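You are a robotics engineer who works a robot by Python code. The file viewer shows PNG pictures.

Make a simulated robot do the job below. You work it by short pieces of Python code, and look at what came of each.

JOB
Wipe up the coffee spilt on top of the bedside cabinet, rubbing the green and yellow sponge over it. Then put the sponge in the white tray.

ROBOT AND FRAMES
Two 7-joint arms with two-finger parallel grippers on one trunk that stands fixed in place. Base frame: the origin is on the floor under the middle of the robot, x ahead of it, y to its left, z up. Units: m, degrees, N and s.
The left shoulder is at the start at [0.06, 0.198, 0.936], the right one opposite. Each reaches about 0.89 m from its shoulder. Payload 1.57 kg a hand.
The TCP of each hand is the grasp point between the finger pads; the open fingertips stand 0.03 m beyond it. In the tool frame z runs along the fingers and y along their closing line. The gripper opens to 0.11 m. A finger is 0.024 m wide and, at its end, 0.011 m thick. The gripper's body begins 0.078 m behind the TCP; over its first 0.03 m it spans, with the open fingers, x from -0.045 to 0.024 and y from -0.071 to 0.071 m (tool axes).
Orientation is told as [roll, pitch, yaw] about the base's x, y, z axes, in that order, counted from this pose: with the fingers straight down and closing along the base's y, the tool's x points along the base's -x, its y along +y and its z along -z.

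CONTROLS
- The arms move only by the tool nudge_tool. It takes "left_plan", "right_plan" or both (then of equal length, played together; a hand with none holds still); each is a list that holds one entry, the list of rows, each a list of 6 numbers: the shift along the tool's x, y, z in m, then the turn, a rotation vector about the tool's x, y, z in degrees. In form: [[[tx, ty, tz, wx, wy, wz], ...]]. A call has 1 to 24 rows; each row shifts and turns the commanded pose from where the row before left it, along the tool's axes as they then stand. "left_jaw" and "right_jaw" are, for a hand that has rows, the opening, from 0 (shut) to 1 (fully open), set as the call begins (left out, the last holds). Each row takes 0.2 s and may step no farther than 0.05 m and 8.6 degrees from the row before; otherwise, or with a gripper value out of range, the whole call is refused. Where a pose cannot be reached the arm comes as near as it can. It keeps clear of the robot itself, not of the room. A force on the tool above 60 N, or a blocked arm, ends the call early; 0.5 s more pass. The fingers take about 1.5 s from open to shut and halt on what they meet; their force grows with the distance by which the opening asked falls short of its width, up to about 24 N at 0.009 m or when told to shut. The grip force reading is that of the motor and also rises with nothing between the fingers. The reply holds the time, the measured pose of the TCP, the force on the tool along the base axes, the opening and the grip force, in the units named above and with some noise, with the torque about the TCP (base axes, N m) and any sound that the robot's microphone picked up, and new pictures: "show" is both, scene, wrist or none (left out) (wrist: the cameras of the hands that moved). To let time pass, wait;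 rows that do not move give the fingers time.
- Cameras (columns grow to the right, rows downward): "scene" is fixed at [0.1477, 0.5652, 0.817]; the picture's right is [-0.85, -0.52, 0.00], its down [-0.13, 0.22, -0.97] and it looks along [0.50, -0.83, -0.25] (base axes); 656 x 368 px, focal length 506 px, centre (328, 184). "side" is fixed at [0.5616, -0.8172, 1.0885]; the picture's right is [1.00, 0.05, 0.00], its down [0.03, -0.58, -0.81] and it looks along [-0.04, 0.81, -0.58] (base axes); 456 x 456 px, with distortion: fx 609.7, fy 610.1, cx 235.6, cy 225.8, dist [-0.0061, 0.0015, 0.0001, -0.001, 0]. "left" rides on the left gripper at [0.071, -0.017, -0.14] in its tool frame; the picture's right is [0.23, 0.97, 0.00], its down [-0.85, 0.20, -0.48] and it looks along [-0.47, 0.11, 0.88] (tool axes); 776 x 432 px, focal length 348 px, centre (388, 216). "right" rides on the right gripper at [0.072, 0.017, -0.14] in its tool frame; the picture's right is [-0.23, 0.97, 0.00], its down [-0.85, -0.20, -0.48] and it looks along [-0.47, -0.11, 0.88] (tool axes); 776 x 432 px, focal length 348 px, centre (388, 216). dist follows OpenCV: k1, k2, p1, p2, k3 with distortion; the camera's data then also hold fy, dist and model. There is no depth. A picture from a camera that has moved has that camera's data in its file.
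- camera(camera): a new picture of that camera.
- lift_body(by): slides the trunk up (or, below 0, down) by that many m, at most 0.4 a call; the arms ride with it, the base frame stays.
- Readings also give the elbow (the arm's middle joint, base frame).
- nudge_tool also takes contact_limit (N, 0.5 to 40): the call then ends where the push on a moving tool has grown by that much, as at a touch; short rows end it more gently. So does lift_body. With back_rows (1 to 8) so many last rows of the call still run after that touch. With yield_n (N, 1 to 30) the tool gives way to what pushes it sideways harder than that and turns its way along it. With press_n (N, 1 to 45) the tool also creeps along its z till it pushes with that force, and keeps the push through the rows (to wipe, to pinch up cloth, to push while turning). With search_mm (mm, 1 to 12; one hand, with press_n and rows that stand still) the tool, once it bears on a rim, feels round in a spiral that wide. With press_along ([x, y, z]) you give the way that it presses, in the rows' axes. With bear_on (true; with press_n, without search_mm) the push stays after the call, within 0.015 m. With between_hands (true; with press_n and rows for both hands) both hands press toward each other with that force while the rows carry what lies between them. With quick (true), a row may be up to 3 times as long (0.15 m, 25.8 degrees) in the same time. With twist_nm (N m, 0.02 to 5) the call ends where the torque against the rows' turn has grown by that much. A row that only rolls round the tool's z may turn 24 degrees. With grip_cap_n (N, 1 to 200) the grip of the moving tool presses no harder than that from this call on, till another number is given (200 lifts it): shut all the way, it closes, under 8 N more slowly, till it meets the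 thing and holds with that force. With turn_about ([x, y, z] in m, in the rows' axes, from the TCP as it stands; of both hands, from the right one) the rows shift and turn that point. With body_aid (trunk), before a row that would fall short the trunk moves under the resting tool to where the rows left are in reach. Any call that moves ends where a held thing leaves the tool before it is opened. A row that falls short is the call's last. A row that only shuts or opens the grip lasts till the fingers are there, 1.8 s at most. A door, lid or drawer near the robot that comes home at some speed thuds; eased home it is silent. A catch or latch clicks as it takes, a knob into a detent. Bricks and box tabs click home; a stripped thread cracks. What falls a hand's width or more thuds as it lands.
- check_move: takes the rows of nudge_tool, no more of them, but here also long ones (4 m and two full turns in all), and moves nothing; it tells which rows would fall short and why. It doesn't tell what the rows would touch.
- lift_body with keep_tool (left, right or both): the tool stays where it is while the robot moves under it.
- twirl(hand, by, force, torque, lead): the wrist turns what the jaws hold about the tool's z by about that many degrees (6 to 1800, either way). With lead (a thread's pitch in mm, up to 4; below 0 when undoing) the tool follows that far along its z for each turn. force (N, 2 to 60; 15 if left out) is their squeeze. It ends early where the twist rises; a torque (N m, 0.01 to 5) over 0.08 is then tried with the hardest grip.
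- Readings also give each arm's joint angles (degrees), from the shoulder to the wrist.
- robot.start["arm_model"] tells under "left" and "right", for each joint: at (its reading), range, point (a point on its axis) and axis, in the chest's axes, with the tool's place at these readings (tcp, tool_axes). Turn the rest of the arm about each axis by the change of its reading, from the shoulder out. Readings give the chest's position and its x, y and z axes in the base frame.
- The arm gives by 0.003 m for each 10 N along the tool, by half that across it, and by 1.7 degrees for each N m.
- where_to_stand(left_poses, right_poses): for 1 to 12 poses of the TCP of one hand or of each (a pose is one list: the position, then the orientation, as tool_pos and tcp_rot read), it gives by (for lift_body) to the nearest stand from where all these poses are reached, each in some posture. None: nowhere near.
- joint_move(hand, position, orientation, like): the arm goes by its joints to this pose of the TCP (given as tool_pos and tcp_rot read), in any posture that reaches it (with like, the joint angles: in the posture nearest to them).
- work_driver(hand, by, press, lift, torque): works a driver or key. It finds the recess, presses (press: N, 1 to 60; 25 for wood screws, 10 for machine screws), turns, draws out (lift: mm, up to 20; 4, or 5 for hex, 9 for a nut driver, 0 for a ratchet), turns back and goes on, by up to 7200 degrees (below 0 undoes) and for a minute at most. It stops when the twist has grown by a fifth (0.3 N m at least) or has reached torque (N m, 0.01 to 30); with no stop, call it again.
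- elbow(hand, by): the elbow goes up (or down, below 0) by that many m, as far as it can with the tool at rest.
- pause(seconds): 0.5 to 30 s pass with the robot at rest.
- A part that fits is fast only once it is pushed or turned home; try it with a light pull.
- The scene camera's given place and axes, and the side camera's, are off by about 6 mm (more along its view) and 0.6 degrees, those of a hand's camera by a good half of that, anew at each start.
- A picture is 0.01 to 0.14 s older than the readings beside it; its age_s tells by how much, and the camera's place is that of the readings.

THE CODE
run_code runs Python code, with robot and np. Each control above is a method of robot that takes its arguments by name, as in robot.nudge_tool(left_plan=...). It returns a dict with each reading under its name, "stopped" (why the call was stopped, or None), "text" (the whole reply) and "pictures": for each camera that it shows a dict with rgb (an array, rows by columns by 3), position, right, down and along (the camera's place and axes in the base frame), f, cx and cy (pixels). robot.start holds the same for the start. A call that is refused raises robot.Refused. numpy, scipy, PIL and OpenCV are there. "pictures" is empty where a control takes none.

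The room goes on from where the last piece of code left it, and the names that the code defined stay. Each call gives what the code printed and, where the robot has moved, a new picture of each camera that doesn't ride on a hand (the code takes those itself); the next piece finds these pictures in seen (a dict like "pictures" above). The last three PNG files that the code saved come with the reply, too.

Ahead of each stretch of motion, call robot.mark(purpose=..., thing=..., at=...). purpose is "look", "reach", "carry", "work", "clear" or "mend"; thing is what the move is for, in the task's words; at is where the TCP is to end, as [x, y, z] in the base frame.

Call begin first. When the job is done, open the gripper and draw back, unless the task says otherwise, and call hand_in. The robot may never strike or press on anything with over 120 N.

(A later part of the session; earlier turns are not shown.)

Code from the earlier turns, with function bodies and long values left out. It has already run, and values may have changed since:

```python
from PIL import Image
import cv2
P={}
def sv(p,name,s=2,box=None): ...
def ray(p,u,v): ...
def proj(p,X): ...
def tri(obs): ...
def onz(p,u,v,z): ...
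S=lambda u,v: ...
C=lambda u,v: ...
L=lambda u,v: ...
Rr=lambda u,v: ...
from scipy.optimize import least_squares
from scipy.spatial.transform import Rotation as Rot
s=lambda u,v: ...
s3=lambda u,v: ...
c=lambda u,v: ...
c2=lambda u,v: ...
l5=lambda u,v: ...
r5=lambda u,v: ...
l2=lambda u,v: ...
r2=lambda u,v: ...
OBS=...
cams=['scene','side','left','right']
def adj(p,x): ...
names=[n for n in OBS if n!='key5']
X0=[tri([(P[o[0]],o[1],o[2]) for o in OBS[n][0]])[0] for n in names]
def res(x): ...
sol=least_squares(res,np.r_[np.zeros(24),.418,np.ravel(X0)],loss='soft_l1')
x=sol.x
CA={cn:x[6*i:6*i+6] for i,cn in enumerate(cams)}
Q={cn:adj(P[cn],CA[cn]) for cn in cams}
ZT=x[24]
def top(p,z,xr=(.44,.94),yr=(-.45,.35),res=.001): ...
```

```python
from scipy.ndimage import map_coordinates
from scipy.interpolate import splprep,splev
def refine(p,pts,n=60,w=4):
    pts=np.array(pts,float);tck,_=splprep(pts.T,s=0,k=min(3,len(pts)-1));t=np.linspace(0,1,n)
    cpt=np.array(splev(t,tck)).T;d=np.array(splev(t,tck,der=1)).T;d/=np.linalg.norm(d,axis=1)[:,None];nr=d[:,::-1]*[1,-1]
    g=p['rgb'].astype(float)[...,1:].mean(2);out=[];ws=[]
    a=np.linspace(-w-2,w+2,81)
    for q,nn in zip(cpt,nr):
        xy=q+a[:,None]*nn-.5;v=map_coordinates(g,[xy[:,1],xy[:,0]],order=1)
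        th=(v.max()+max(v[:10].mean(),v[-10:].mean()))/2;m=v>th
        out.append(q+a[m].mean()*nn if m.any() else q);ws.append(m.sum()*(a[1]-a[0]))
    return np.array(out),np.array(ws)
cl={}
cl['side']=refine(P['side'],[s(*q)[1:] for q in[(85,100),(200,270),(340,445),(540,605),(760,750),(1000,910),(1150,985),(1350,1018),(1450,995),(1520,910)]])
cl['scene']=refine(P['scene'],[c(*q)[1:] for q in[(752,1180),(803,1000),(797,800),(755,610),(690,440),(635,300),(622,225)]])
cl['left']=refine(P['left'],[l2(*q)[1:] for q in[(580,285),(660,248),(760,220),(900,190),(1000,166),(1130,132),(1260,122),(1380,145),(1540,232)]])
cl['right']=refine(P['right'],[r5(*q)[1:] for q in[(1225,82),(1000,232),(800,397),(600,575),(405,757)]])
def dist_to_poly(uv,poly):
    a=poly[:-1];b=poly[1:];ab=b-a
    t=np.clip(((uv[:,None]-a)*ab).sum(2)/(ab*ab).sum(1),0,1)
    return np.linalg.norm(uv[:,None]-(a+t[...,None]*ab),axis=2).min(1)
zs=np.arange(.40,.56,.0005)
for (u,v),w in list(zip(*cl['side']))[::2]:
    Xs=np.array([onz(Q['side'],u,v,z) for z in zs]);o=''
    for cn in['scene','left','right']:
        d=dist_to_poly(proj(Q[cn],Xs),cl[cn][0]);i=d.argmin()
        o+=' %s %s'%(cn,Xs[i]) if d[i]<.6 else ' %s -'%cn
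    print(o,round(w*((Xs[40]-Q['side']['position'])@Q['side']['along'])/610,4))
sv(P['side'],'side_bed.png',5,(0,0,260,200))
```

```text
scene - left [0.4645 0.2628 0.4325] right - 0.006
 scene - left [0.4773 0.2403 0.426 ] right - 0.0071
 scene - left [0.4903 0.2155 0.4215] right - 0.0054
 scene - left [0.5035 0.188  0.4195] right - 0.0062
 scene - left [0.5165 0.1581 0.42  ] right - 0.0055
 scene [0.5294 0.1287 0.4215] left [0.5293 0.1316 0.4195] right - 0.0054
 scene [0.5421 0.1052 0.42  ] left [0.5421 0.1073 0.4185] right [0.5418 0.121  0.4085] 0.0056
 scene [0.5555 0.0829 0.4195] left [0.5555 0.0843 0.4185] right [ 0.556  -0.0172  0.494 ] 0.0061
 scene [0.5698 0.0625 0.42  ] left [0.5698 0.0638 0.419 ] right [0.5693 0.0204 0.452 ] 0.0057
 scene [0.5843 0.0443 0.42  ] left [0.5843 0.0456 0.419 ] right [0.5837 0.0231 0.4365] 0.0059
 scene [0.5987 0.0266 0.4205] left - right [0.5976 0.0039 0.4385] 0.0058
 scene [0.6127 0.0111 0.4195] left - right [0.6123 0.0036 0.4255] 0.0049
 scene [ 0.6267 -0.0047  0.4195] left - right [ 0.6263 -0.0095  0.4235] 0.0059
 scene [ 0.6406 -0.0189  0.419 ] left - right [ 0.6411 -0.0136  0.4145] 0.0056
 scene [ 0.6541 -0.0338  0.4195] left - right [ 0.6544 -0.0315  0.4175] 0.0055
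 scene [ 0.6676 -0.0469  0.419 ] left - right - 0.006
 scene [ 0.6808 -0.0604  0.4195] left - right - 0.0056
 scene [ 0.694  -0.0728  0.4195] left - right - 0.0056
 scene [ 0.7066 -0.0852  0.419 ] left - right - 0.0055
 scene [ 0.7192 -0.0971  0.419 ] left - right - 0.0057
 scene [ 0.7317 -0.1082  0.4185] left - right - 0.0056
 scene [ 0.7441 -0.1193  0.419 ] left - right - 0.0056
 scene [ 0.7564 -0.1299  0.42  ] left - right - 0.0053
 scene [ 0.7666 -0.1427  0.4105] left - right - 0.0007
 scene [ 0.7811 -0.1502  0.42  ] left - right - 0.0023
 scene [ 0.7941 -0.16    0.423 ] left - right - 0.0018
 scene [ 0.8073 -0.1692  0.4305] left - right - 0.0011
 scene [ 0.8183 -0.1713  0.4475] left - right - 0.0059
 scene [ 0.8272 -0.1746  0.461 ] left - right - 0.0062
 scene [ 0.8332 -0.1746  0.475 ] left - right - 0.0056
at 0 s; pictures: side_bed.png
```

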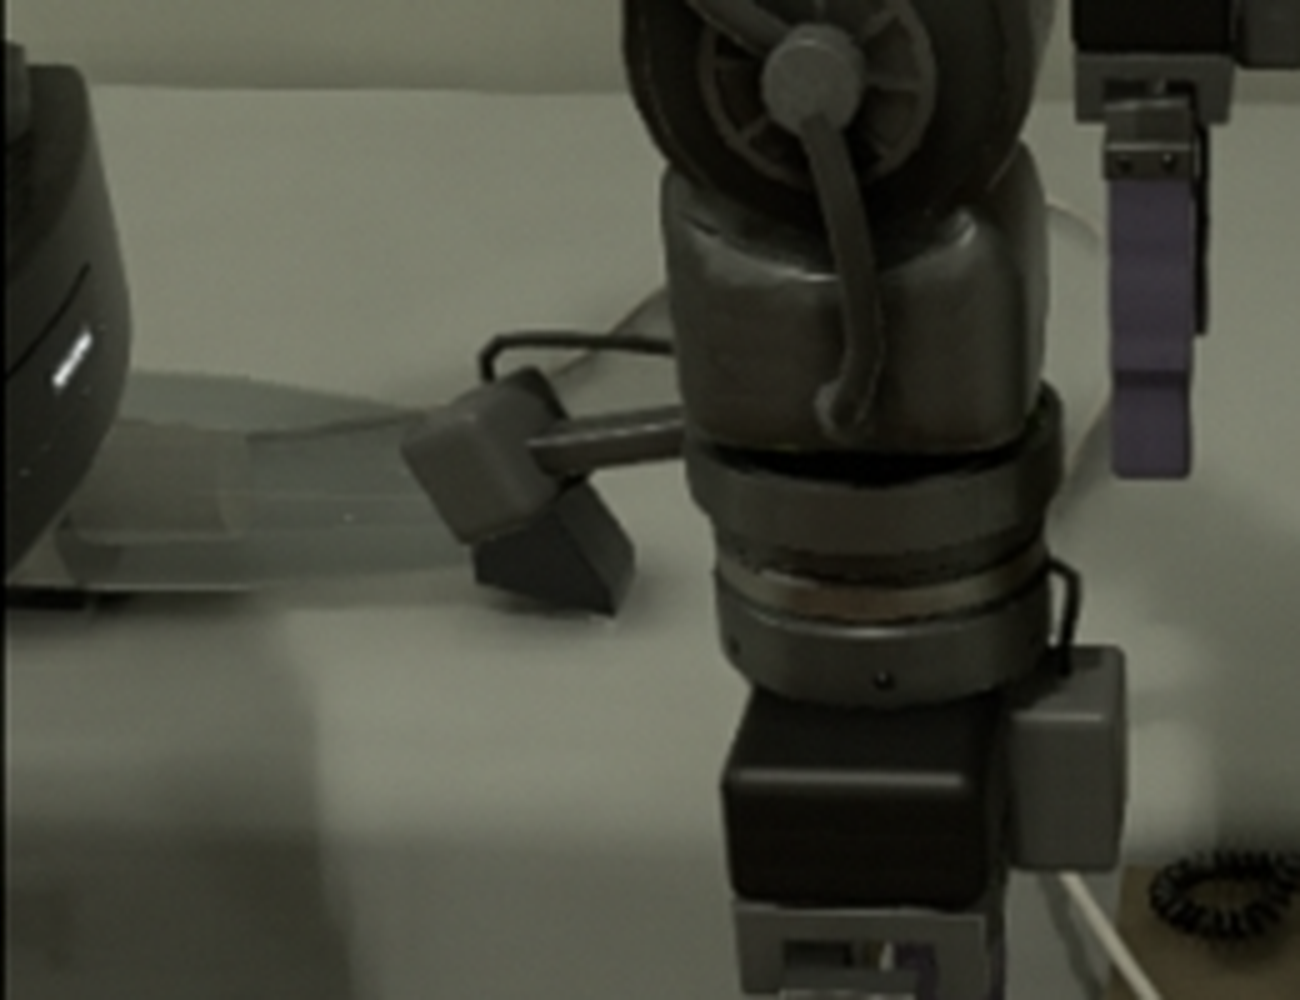

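```python
def T(*obs): return tri([(Q[o[0]],o[1],o[2]) for o in obs])
print('tray rim corner near front',T(s3(655,960),l2(215,55),r2(1020,200),c2(735,537)))
print('tray rim far +y',T(s3(1295,1005),c2(477,468)))
print('tray rim front -y',T(r2(580,275),c2(848,458)))
print('cloth corner',T(s3(928,1272),r2(778,446)))
print('plug screw',T(s(1505,770),c(647,150)))
print('panel corner top',T(s(1470,92),c(20,155)))
print('key', T(s(607,156),l2(812,418)))
print('handset front', T(s3(818,490),l2(918,366)))
print('tray floor corners',onz(Q['side'],1248/3,1068/3,ZT+.004),onz(Q['scene'],618/2,437/2,ZT+.004),onz(Q['right'],630/2,295/2,ZT+.004))
for u,v in[(1000,166),(1130,132),(1260,122),(1380,145),(1540,232)]: print([onz(Q['left'],u/2,v/2,z) for z in(.45,.48,.51)])
for pit in(-20,-25,-30,-35):
    r=robot.where_to_stand(left_poses=[[.515,.16,.447,0,0,-67],[.615,.215,.58,0,0,-60]],right_poses=[[.735,.032,.453,0,pit,0],[.56,-.04,.453,0,pit,0],[.70,-.29,.46,0,pit,0]])
    print(pit,r.get('text'))
```

```text
tray rim corner near front (array([ 0.5039, -0.1643,  0.4442]), [0.002, 0.0027, 0.0026, 0.0022])
tray rim far +y (array([ 0.8109, -0.1839,  0.444 ]), [0.0014, 0.0014])
tray rim front -y (array([ 0.4912, -0.4092,  0.4448]), [0.0002, 0.0002])
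cloth corner (array([ 0.6317, -0.3285,  0.4281]), [0.0026, 0.0026])
plug screw (array([ 0.8248, -0.1746,  0.5272]), [0.0001, 0.0001])
panel corner top (array([0.857 , 0.0444, 0.5758]), [0.0008, 0.0008])
key (array([0.6383, 0.1995, 0.4527]), [0.0009, 0.0009])
handset front (array([0.5809, 0.2503, 0.4723]), [0.0022, 0.0022])
tray floor corners [ 0.7906 -0.2007  0.4188] [ 0.7784 -0.4032  0.4188] [ 0.5156 -0.3929  0.4188]
[array([0.4611, 0.2621, 0.45  ]), array([0.4592, 0.2523, 0.48  ]), array([0.4574, 0.2425, 0.51  ])]
[array([0.4284, 0.3248, 0.45  ]), array([0.4289, 0.3104, 0.48  ]), array([0.4294, 0.296 , 0.51  ])]
[array([0.4077, 0.3914, 0.45  ]), array([0.4097, 0.3722, 0.48  ]), array([0.4117, 0.353 , 0.51  ])]
[array([0.403 , 0.4623, 0.45  ]), array([0.4054, 0.438 , 0.48  ]), array([0.4077, 0.4136, 0.51  ])]
[array([0.4233, 0.5835, 0.45  ]), array([0.4242, 0.5503, 0.48  ]), array([0.425 , 0.5172, 0.51  ])]
-20 by: None
-25 by: None
-30 by: -0.2
-35 by: -0.2
at 0 s; pictures: scene, side
```

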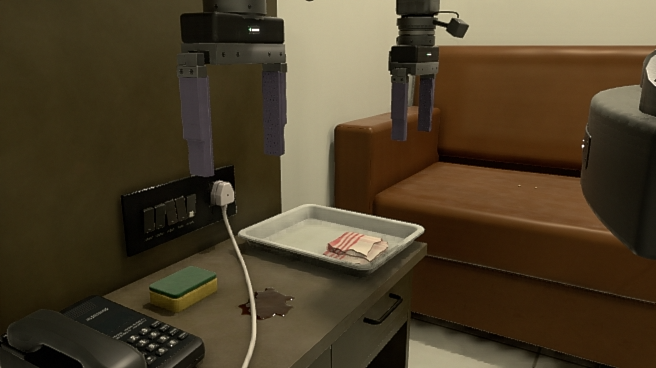

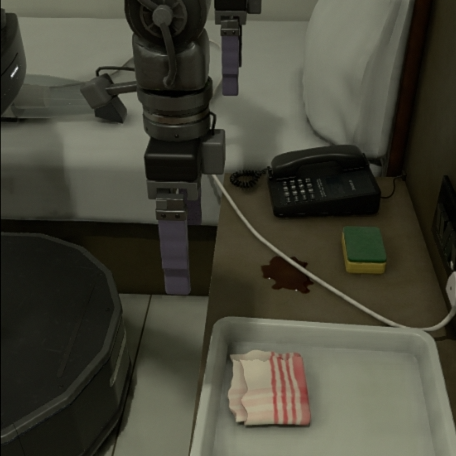

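```python
for pit in(-25,-28,-30,-33,-35,-40):
    print(pit,[robot.where_to_stand(right_poses=[p]).get('text') for p in([.735,.032,.453,0,pit,0],[.72,.032,.52,0,pit,0],[.54,-.06,.453,0,pit,0],[.70,-.29,.46,0,pit,0])])
for p in([.515,.16,.447,0,0,-67],[.615,.215,.58,0,0,-60],[.615,.215,.55,0,0,-60],[.615,.215,.58,12,0,-60]):
    print(p,robot.where_to_stand(left_poses=[p]).get('text'))
R0=np.diag([-1.,1,-1])
def Rof(rpy): return Rot.from_euler('xyz',rpy,degrees=True).as_matrix()@R0
def rpyof(R): return Rot.from_matrix(R@R0).as_euler('xyz',degrees=True)
AM=robot.start['arm_model']
def fk(h,q):
    m=AM[h];R=np.eye(3);t=np.zeros(3);pts=[]
    for i in range(7):
        p=np.array(m['point'][i]);a=np.array(m['axis'][i]);pts.append(R@p+t)
        Ri=Rot.from_rotvec(a/np.linalg.norm(a)*np.radians(q[i]-m['at'][i])).as_matrix()
        t=R@(p-Ri@p)+t;R=R@Ri
    return R@np.array(m['tcp'])+t,R@np.array(m['tool_axes']).T,np.array(pts)
def ik(h,pos,R,zc,q0=None):
    q0=np.array(AM[h]['at'] if q0 is None else q0);rg=np.array(AM[h]['range'])
    def f(q):
        p,Rr_,_=fk(h,q);return np.r_[(p+[.002,0,zc]-pos)*1000,Rot.from_matrix(Rr_@R.T).as_rotvec()*300,(q-q0)*.01]
    s_=least_squares(f,q0,bounds=(rg[:,0],rg[:,1]));return s_.x.round(0),round(np.linalg.norm(s_.fun[:6]),1)
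for zc in(.78,.736):
    for pit in(-30,-35):
        print(zc,pit,ik('right',[.735,.032,.453],Rof([0,pit,0]),zc),ik('right',[.72,.032,.52],Rof([0,pit,0]),zc))
    print(ik('left',[.515,.16,.447],Rof([0,0,-67]),zc),ik('left',[.615,.215,.57],Rof([0,0,-60]),zc))
```

```text
-25 ['by: None', 'by: -0.2', 'by: 0.0', 'by: -0.2']
-28 ['by: -0.2', 'by: -0.2', 'by: 0.0', 'by: -0.2']
-30 ['by: -0.2', 'by: -0.2', 'by: 0.0', 'by: -0.2']
-33 ['by: -0.2', 'by: -0.2', 'by: 0.0', 'by: -0.2']
-35 ['by: -0.3', 'by: -0.2', 'by: 0.0', 'by: -0.2']
-40 ['by: -0.3', 'by: -0.2', 'by: 0.0', 'by: -0.2']
[0.515, 0.16, 0.447, 0, 0, -67] by: 0.0
[0.615, 0.215, 0.58, 0, 0, -60] by: -0.1
[0.615, 0.215, 0.55, 0, 0, -60] by: -0.1
[0.615, 0.215, 0.58, 12, 0, -60] by: -0.1
0.78 -30 (array([-29.,  84., -25.,  52., -13.,  27.,  36.]), np.float64(0.0)) (array([-34.,  73., -25.,  62., -14.,  29.,  36.]), np.float64(0.0))
0.78 -35 (array([-34.,  84., -32.,  58.,  -9.,  19.,  38.]), np.float64(0.0)) (array([-39.,  73., -32.,  68., -10.,  20.,  38.]), np.float64(0.0))
(array([  0.,  49.,   1., 101., -37.,  36., -35.]), np.float64(0.0)) (array([  1.,  47.,   1.,  74., -24.,  60., -48.]), np.float64(0.0))
0.736 -30 (array([-31.,  78., -24.,  55., -14.,  30.,  35.]), np.float64(0.0)) (array([-35.,  68., -24.,  63., -15.,  32.,  35.]), np.float64(0.0))
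0.736 -35 (array([-36.,  78., -31.,  62., -11.,  21.,  38.]), np.float64(0.0)) (array([-40.,  68., -30.,  70., -13.,  24.,  38.]), np.float64(0.0))
(array([ -1.,  43.,   2., 103., -34.,  40., -37.]), np.float64(0.0)) (array([ -0.,  44.,   1.,  73., -23.,  65., -49.]), np.float64(0.0))
at 0 s; pictures: scene, side
```

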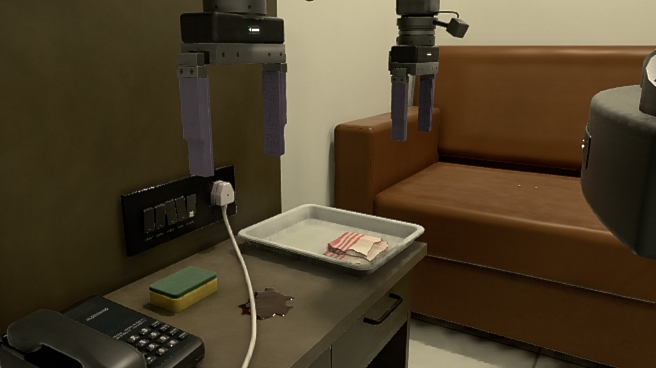

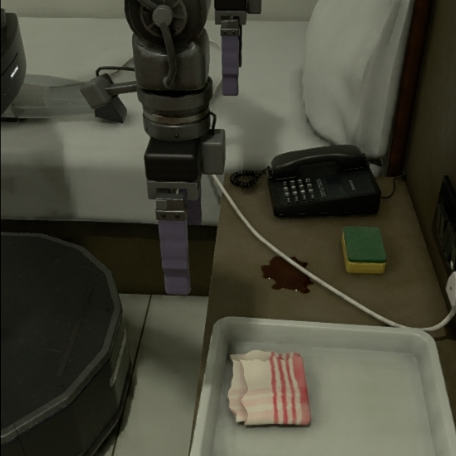

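```python
from scipy.spatial.transform import Slerp
from scipy.interpolate import PchipInterpolator
CMD={h:[np.array(robot.start[h+'_tool_pos'],float),Rof([0,0,0])] for h in('left','right')}
def ease(n):
    t=(np.arange(n)+.5)/n;v=np.minimum(1,np.minimum(t,1-t)/.3)**.8;return np.cumsum(v)/v.sum()
def path(h,wps,rpy=None,n=10):
    p0,R_0=CMD[h];W=np.array([p0]+[np.array(w,float) for w in wps])
    d=np.r_[0,np.cumsum(np.linalg.norm(np.diff(W,axis=0),axis=1)+1e-6)];f=PchipInterpolator(d/d[-1],W)
    R1=R_0 if rpy is None else Rof(rpy);sl=Slerp([0,1],Rot.from_matrix([R_0,R1]))
    return [(f(t),sl(min(t,1)).as_matrix()) for t in ease(n)]
def rows(h,poses):
    p,R=CMD[h];out=[]
    for p1,R1 in poses:
        out.append([float(v) for v in np.r_[R.T@(p1-p),Rot.from_matrix(R.T@R1).as_rotvec(degrees=True)]]);p,R=p1,R1
    return [out]
def brief(r):
    print('t',r.get('t'),'stopped',r['stopped'])
    for h in('left','right'):
        if h+'_tool_pos' in r: print(h,r[h+'_tool_pos'],r[h+'_tcp_rot'],'F',r[h+'_ft_force'],'M',r[h+'_moment'],'open',r[h+'_opening'],r[h+'_finger_force'])
def go(left=None,right=None,check=False,**kw):
    a={}
    if left:a['left_plan']=rows('left',left)
    if right:a['right_plan']=rows('right',right)
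    if check: return robot.check_move(**a)['text']
    r=robot.nudge_tool(**a,**kw)
    for h,ps in(('left',left),('right',right)):
        if ps: CMD[h]=[np.array(ps[-1][0]),ps[-1][1]] if not r['stopped'] else [np.array(r[h+'_tool_pos']),Rof(r[h+'_tcp_rot'])]
    brief(r);return r
pl=path('left',[[.510,.170,.71]],[0,0,-67],14)
pr=path('right',[[.635,-.12,.698],[.712,.032,.70]],[0,-30,0],14)
print(go(pl,pr,check=True))
```

```text
every row is in reach
at 0 s; pictures: scene, side
```

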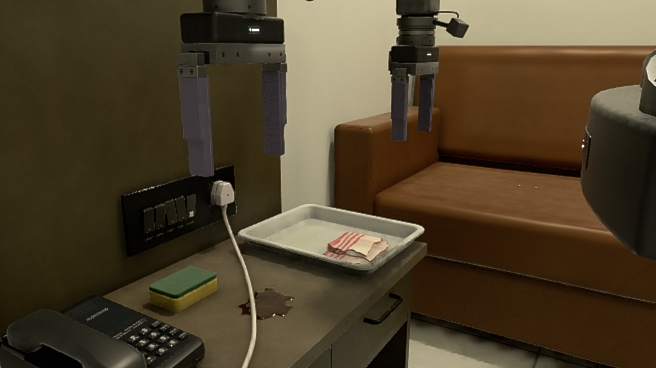

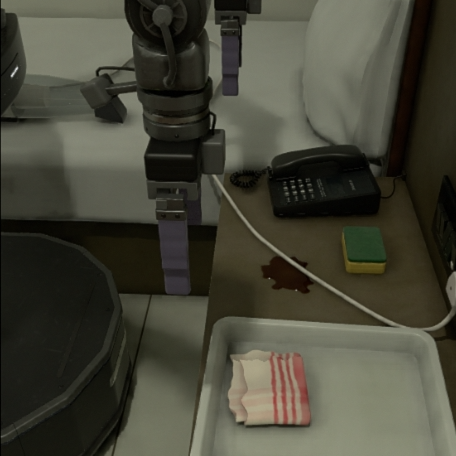

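```python
robot.mark(purpose='reach',thing='green and yellow sponge',at=[.712,.032,.52])
r=go(pl,pr,left_jaw=.35,right_jaw=1.0)
if not r['stopped'] and np.linalg.norm(np.array(r['right_tool_pos'])-CMD['right'][0])<.01:
    r=robot.lift_body(by=-.18);brief(r);print(r['text'])
    for h in CMD: CMD[h][0]=CMD[h][0]+[0,0,-.18]
def cam(cn):
    return robot.camera(camera=cn)['pictures'][cn]
P1={cn:cam(cn) for cn in cams}
sv(P1['left'],'left.png');sv(P1['right'],'right.png')
```

```text
t 4.0 stopped None
left [0.5083, 0.1708, 0.7116] [0.0, -0.2, -67.0] F [0.1, -0.8, -0.8] M [-0.01, -0.01, 0.0] open 0.0388 0.1
right [0.7109, 0.0317, 0.7015] [0.1, -29.9, 0.1] F [0.5, 0.5, 0.4] M [-0.01, 0.01, -0.02] open 0.1098 0.2
t 6.7 stopped None
left [0.5082, 0.1711, 0.5313] [0.0, -0.2, -67.0] F [-0.1, 0.0, 0.0] M [0.0, -0.04, 0.01] open 0.0388 0.2
right [0.7097, 0.0323, 0.5227] [0.0, -29.9, 0.1] F [0.0, 0.2, 1.0] M [0.02, 0.0, 0.0] open 0.1098 0.1
t: 6.7
left_tool_pos: [0.5082, 0.1711, 0.5313]
left_tcp_rot: [0.0, -0.2, -67.0]
left_ft_force: [-0.1, 0.0, 0.0]
left_moment: [0.0, -0.04, 0.01]
left_opening: 0.0388
left_finger_force: 0.2
left_joint angles: [-2.2, 33.3, 2.3, 105.6, -29.8, 46.5, -41.2]
left_elbow: [0.2576, 0.2689, 0.9817]
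right_tool_pos: [0.7097, 0.0323, 0.5227]
right_tcp_rot: [0.0, -29.9, 0.1]
right_ft_force: [0.0, 0.2, 1.0]
right_moment: [0.02, 0.0, 0.0]
right_opening: 0.1098
right_finger_force: 0.1
right_joint angles: [-35.5, 67.5, -24.4, 67.2, -16.1, 29.1, 36.8]
right_elbow: [0.3099, -0.0796, 0.8953]
trunk travel left (down, up): [-0.204, 0.386]
chest position: [0.0021, -0.0001, 0.7569]
chest axes: [[1.0, 0.0, -0.0023], [0.0, 1.0, -0.0007], [0.0023, 0.0007, 1.0]]
at 7 s; pictures: scene, side, left.png, right.png
```

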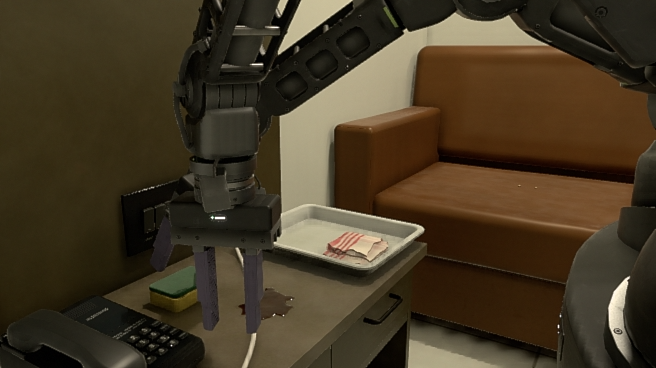

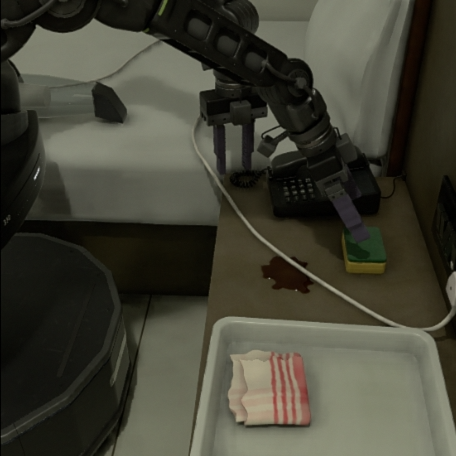

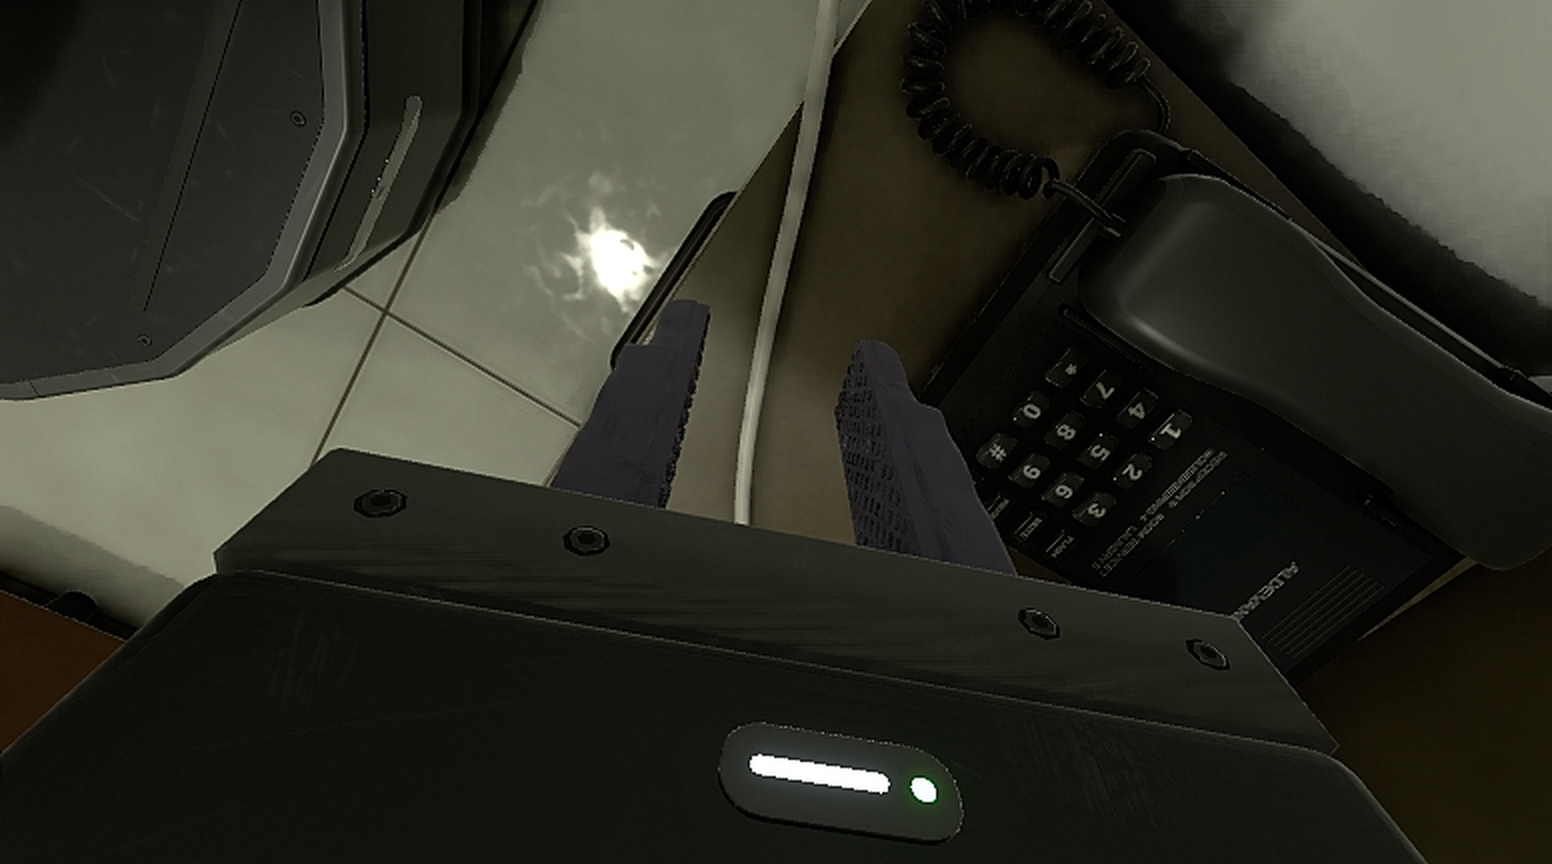

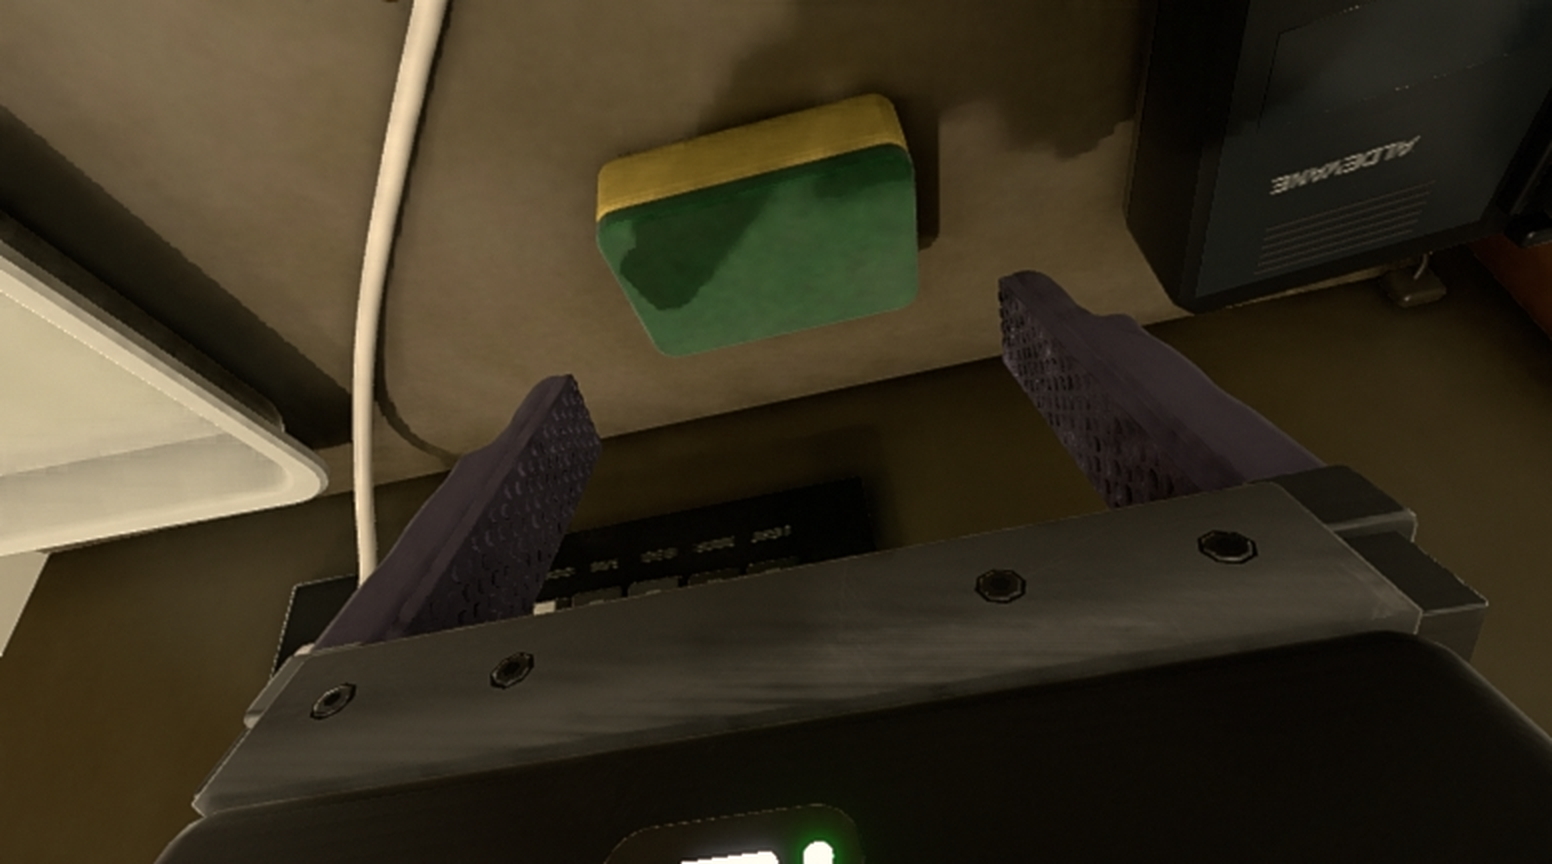

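```python
def corr(cn,p):
    if cn in('scene','side'): return adj(p,CA[cn])
    A0=np.stack([P[cn][k] for k in('right','down','along')],1);A1=np.stack([p[k] for k in('right','down','along')],1);D=A1@A0.T
    return adj(p,np.r_[D@CA[cn][:3],D@CA[cn][3:]])
Q1={cn:corr(cn,P1[cn]) for cn in cams}
for nm,pp in(('raw',P1['right']),('adj',Q1['right'])):
    print(nm)
    for u,v in[(607,257),(650,338),(913,180),(917,290),(700,352),(890,313),(640,216),(880,160)]: print('  top',onz(pp,u/2,v/2,.4455))
    for u,v in[(630,155),(860,95)]: print('  bot',onz(pp,u/2,v/2,ZT))
    # fingertip inner corners in tool frame
    Rt=Rof(r['right_tcp_rot']);pt=np.array(r['right_tool_pos'])
    for u,v in[(573,376),(601,440),(1000,279),(1003,357)]:
        o,d=ray(pp,u/2,v/2);o=Rt.T@(o-pt);d=Rt.T@d;print('  tip',o+d*(.03-o[2])/d[2])
print('tri',tri([(Q1['right'],665/2,355/2),(Q['side'],)+s(1112,597)[1:],(Q['scene'],)+c(425,575)[1:]]))
print('tri',tri([(Q1['right'],914/2,304/2),(Q['side'],)+s(1068,406)[1:],(Q['scene'],)+c(177,700)[1:]]))
for nm,pp in(('raw',P1['left']),('adj',Q1['left'])):
    print(nm,[onz(pp,u/2,v/2,.419) for u,v in[(795,200),(772,300),(754,400),(742,500)]])
    Rt=Rof(r['left_tcp_rot']);pt=np.array(r['left_tool_pos'])
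    for u,v in[(710,305),(853,345)]:
        o,d=ray(pp,u/2,v/2);o=Rt.T@(o-pt);d=Rt.T@d;print('  tip',o+d*(.03-o[2])/d[2])
print('key5',tri([(Q1['left'],1101/2,450/2),(Q['left'],812/2,418/2),(Q['side'],)+s(607,156)[1:]]))
sv(P1['side'],'side.png',3)
```

```text
raw
  top [ 0.719  -0.0136  0.4455]
  top [ 0.7589 -0.0142  0.4455]
  top [0.7173 0.0806 0.4455]
  top [0.7645 0.0807 0.4455]
  top [0.7722 0.0003 0.4455]
  top [0.7735 0.0708 0.4455]
  top [0.7071 0.0014 0.4455]
  top [0.7078 0.0716 0.4455]
  bot [ 0.7082 -0.0019  0.4148]
  bot [0.7075 0.0715 0.4148]
  tip [ 0.0103 -0.0535  0.03  ]
  tip [-0.01   -0.0529  0.03  ]
  tip [0.0111 0.0603 0.03  ]
  tip [-0.0103  0.0594  0.03  ]
adj
  top [ 0.723  -0.0161  0.4455]
  top [ 0.7631 -0.0169  0.4455]
  top [0.7212 0.0785 0.4455]
  top [0.7686 0.0785 0.4455]
  top [ 0.7765 -0.0023  0.4455]
  top [0.7776 0.0685 0.4455]
  top [ 0.711  -0.001   0.4455]
  top [0.7116 0.0694 0.4455]
  bot [ 0.712  -0.0044  0.4148]
  bot [0.7113 0.0692 0.4148]
  tip [ 0.0074 -0.0551  0.03  ]
  tip [-0.0128 -0.0546  0.03  ]
  tip [0.0084 0.0579 0.03  ]
  tip [-0.0128  0.0571  0.03  ]
tri (array([ 0.7714, -0.014 ,  0.4466]), [0.0009, 0.0006, 0.0006])
tri (array([0.7719, 0.0767, 0.4461]), [0.0019, 0.0003, 0.0016])
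raw [array([0.4955, 0.1963, 0.419 ]), array([0.5103, 0.1623, 0.419 ]), array([0.5289, 0.1242, 0.419 ]), array([0.5528, 0.0813, 0.419 ])]
  tip [ 0.0126 -0.022   0.03  ]
  tip [0.0104 0.0164 0.03  ]
adj [array([0.4965, 0.1974, 0.419 ]), array([0.5114, 0.1629, 0.419 ]), array([0.5304, 0.1243, 0.419 ]), array([0.5546, 0.0808, 0.419 ])]
  tip [ 0.0126 -0.0212  0.03  ]
  tip [0.0104 0.0181 0.03  ]
key5 (array([0.6377, 0.1984, 0.4533]), [0.0013, 0.001, 0.0014])
at 7 s; pictures: side.png
```

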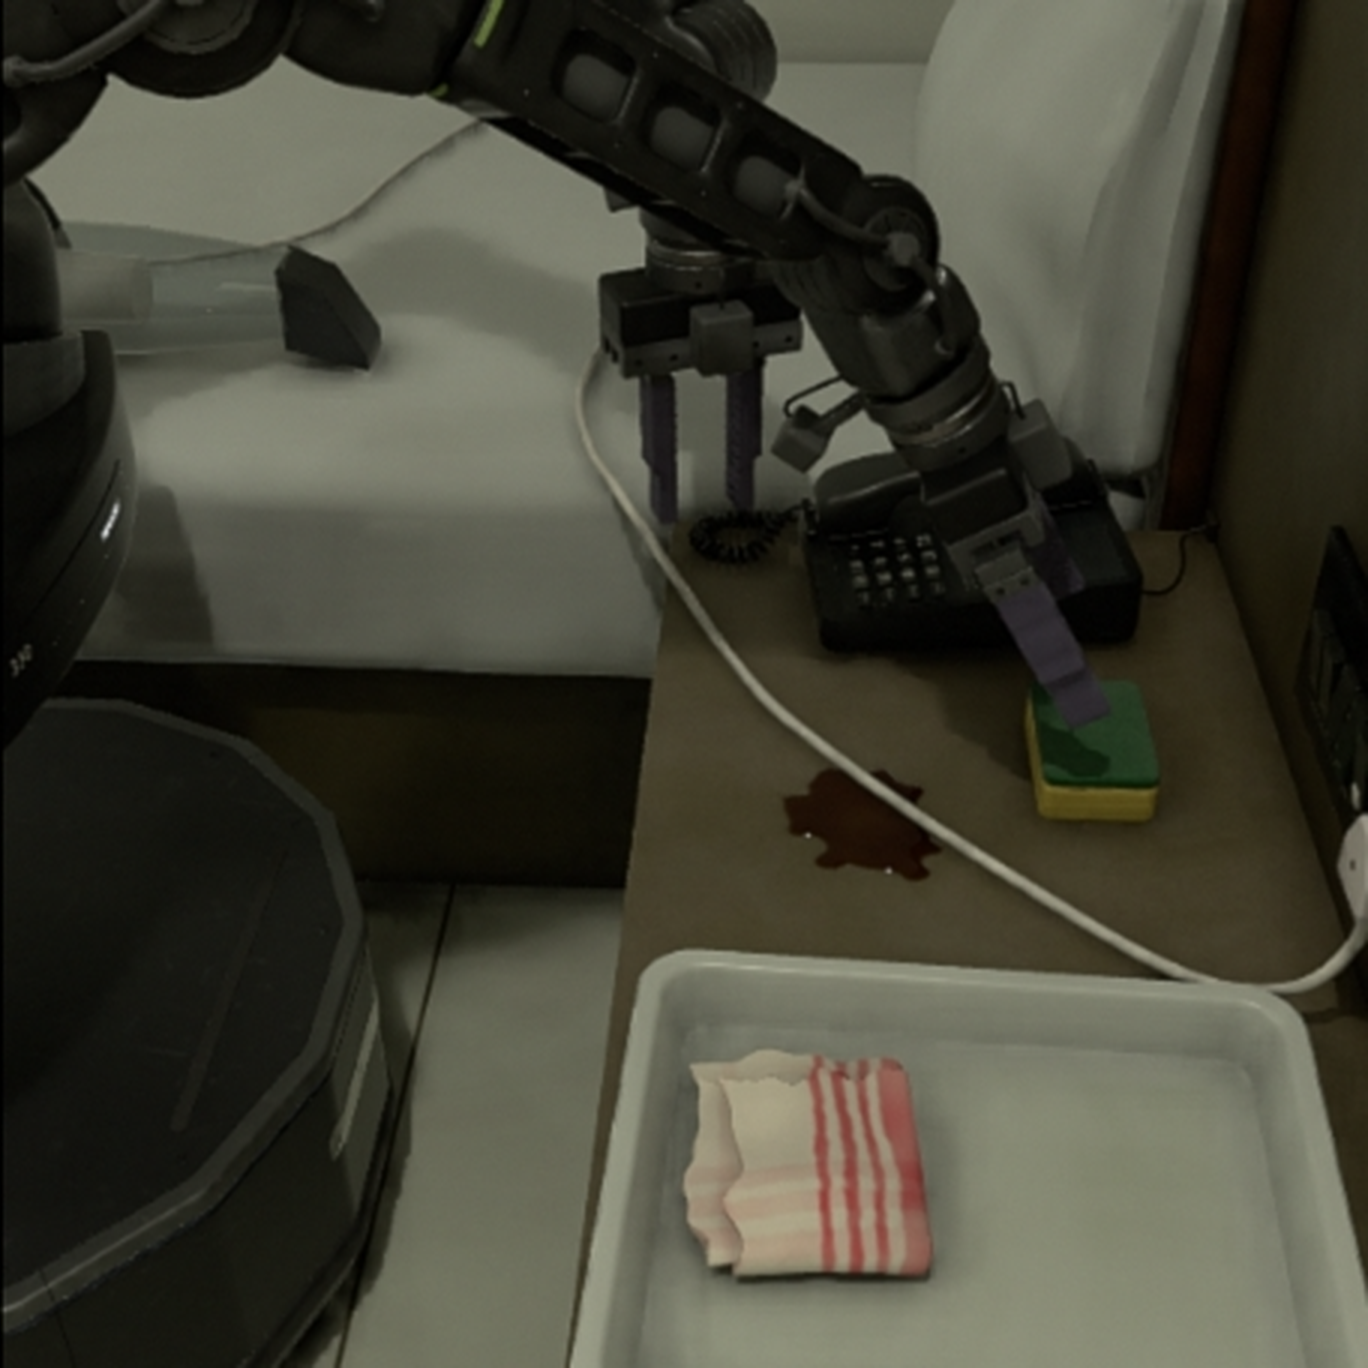

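```python
robot.mark(purpose='reach',thing='green and yellow sponge',at=[.730,.030,.453])
r=go(right=path('right',[[.732,.030,.451]],None,6))
if not r['stopped']:
    r=robot.nudge_tool(right_plan=[[[0]*6]],right_jaw=.73);brief(r)
P2={cn:cam(cn) for cn in cams}
sv(P2['right'],'right.png');sv(P2['side'],'side_c.png',6,(200,160,456,350))
```

```text
t 8.5 stopped None
left [0.5081, 0.1712, 0.5309] [0.0, -0.2, -67.0] F [0.7, -0.4, 0.5] M [-0.02, 0.02, -0.01] open 0.0388 0.0
right [0.7302, 0.0299, 0.4529] [0.1, -29.9, 0.1] F [0.4, -0.1, 0.2] M [-0.03, -0.04, 0.01] open 0.1098 0.1
t 9.4 stopped None
left [0.5081, 0.1712, 0.5308] [0.0, -0.2, -67.0] F [-0.8, 0.8, 0.3] M [0.01, -0.02, 0.0] open 0.0388 0.1
right [0.7297, 0.0298, 0.4537] [0.0, -29.9, 0.1] F [0.2, -0.2, 1.2] M [-0.01, -0.02, 0.0] open 0.0817 5.2
at 9 s; pictures: scene, side, right.png, side_c.png
```

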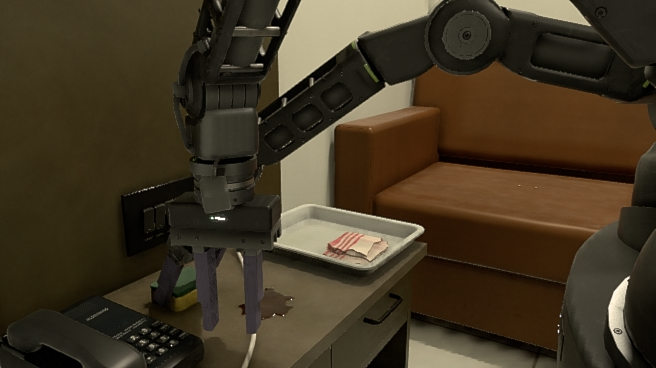

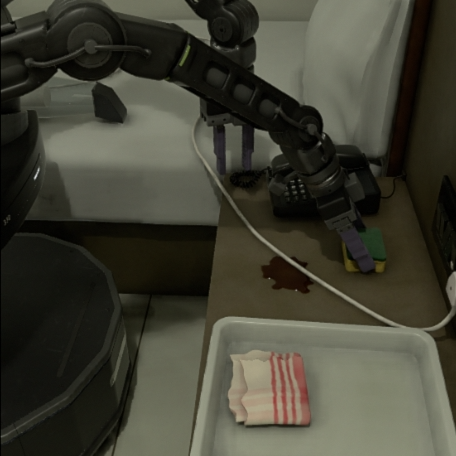

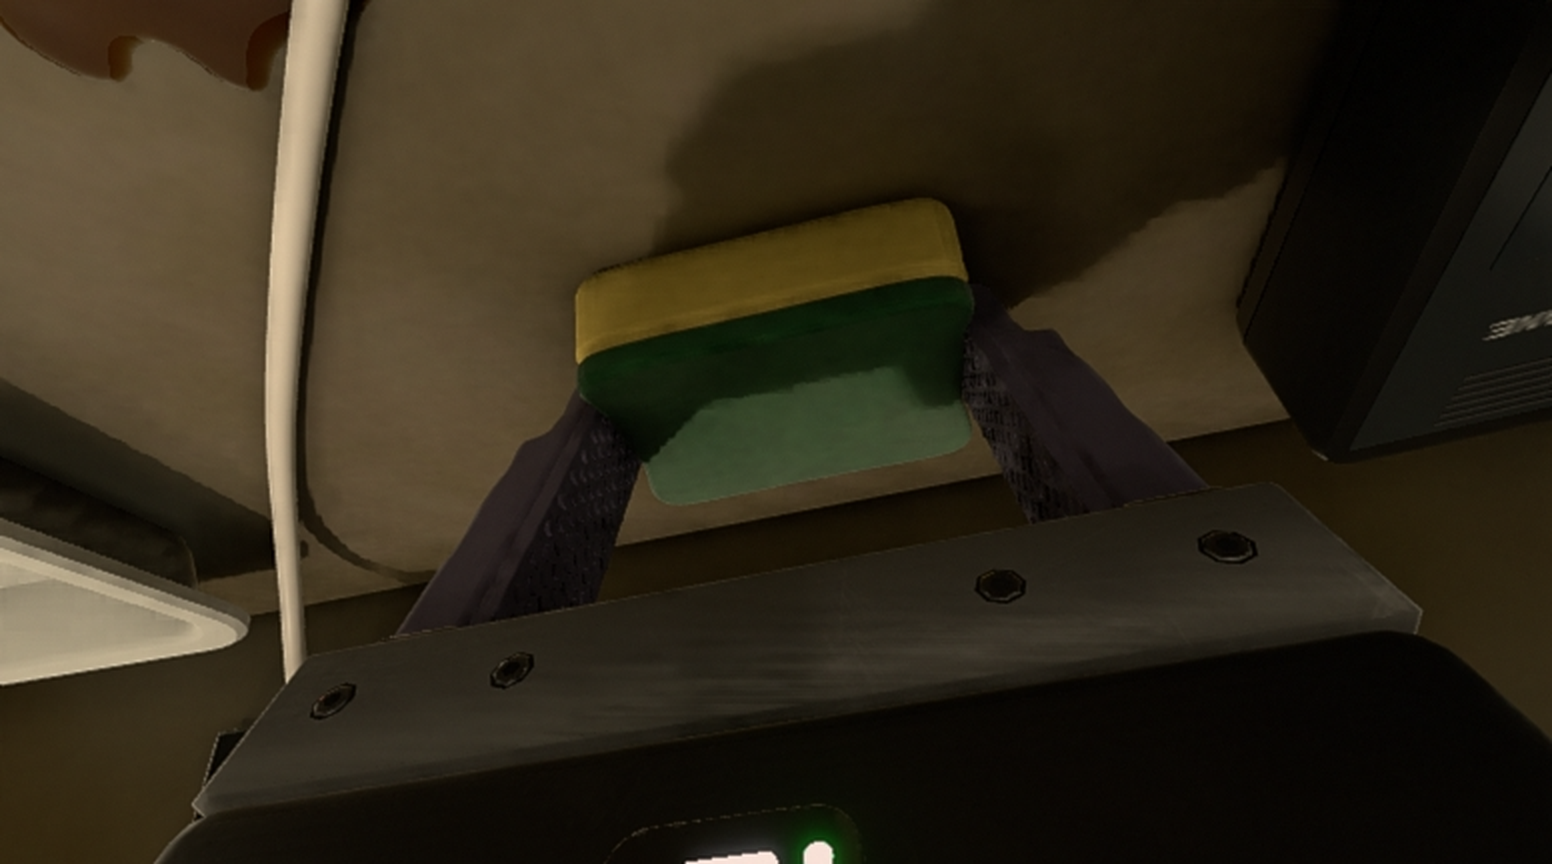

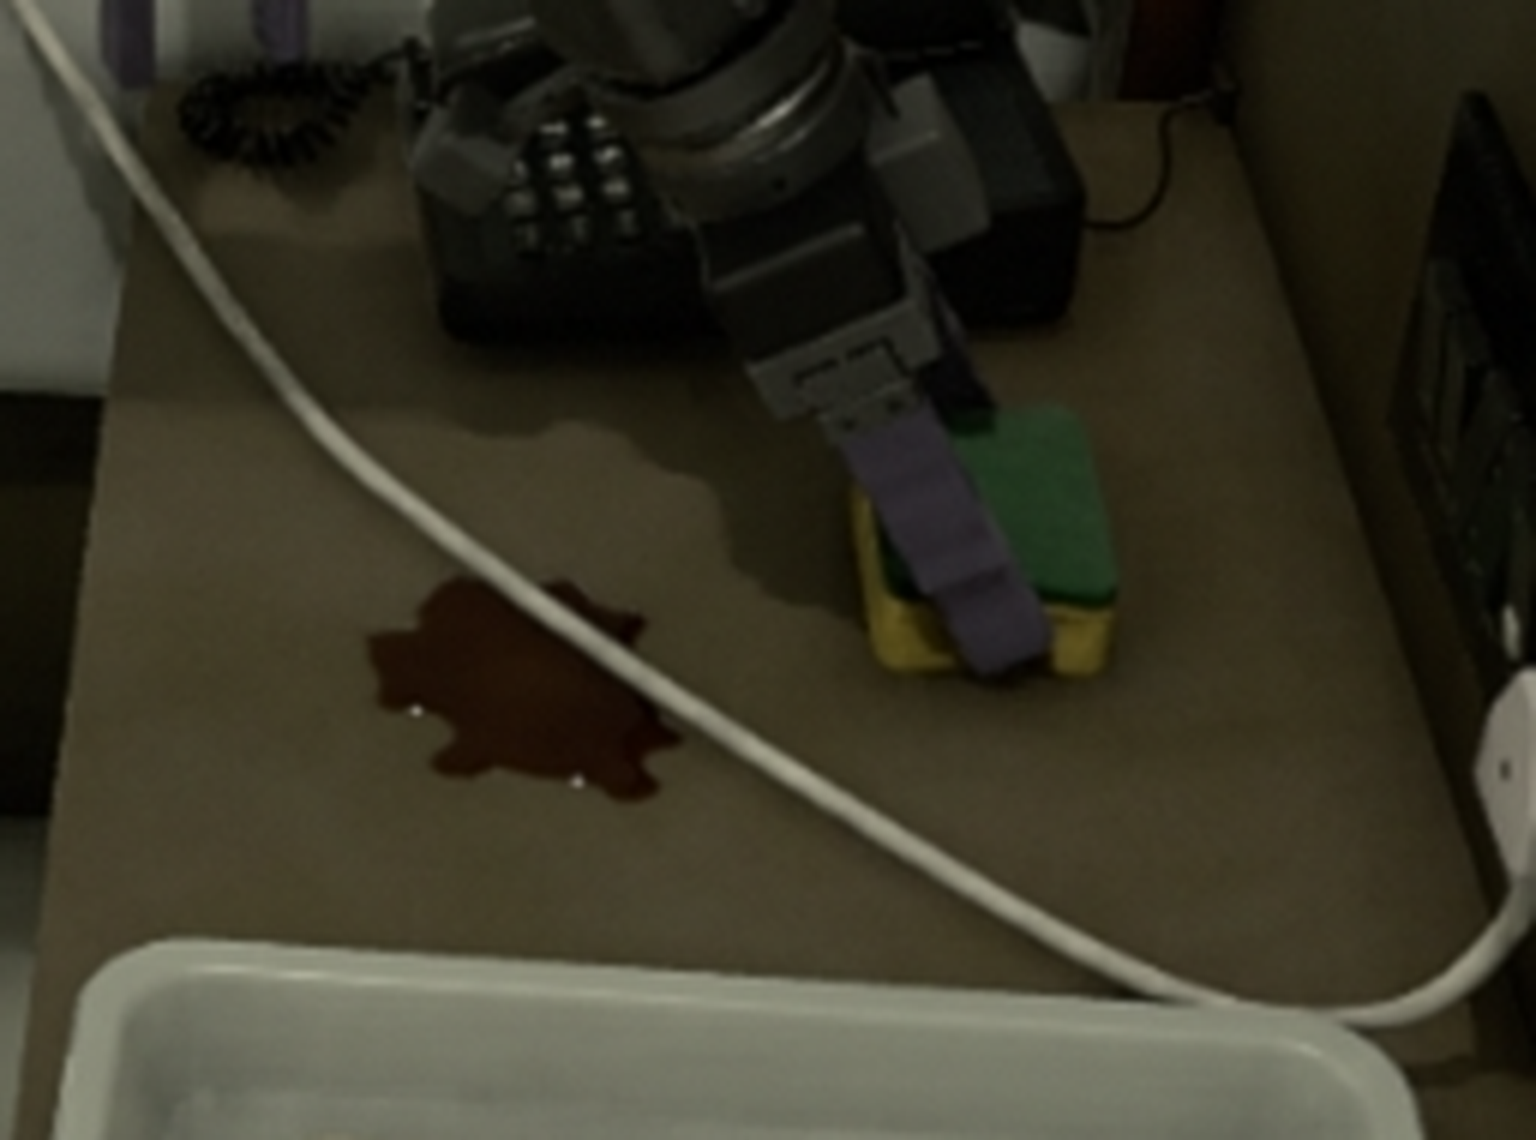

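```python
robot.mark(purpose='carry',thing='green and yellow sponge',at=[.523,-.038,.475])
pr=path('right',[[.722,.027,.485],[.63,-.004,.503],[.55,-.03,.492],[.525,-.038,.473]],None,14)
pl=path('left',[[.512,.165,.452]],None,14)
ck=go(pl,pr,check=True);print(ck)
if 'every row' in ck:
    r=go(pl,pr,right_jaw=.62)
P3={cn:cam(cn) for cn in cams}
sv(P3['right'],'right.png');sv(P3['left'],'left.png');sv(P3['side'],'side.png',3)
```

```text
every row is in reach
t 12.8 stopped None
left [0.511, 0.166, 0.4518] [0.0, -0.2, -67.0] F [0.7, -0.7, 0.4] M [-0.01, 0.01, -0.01] open 0.0388 0.1
right [0.5226, -0.0385, 0.4745] [0.0, -30.0, -0.4] F [-0.5, 0.7, -0.6] M [0.01, 0.0, 0.0] open 0.0697 5.0
at 13 s; pictures: scene, side, right.png, left.png, side.png
```

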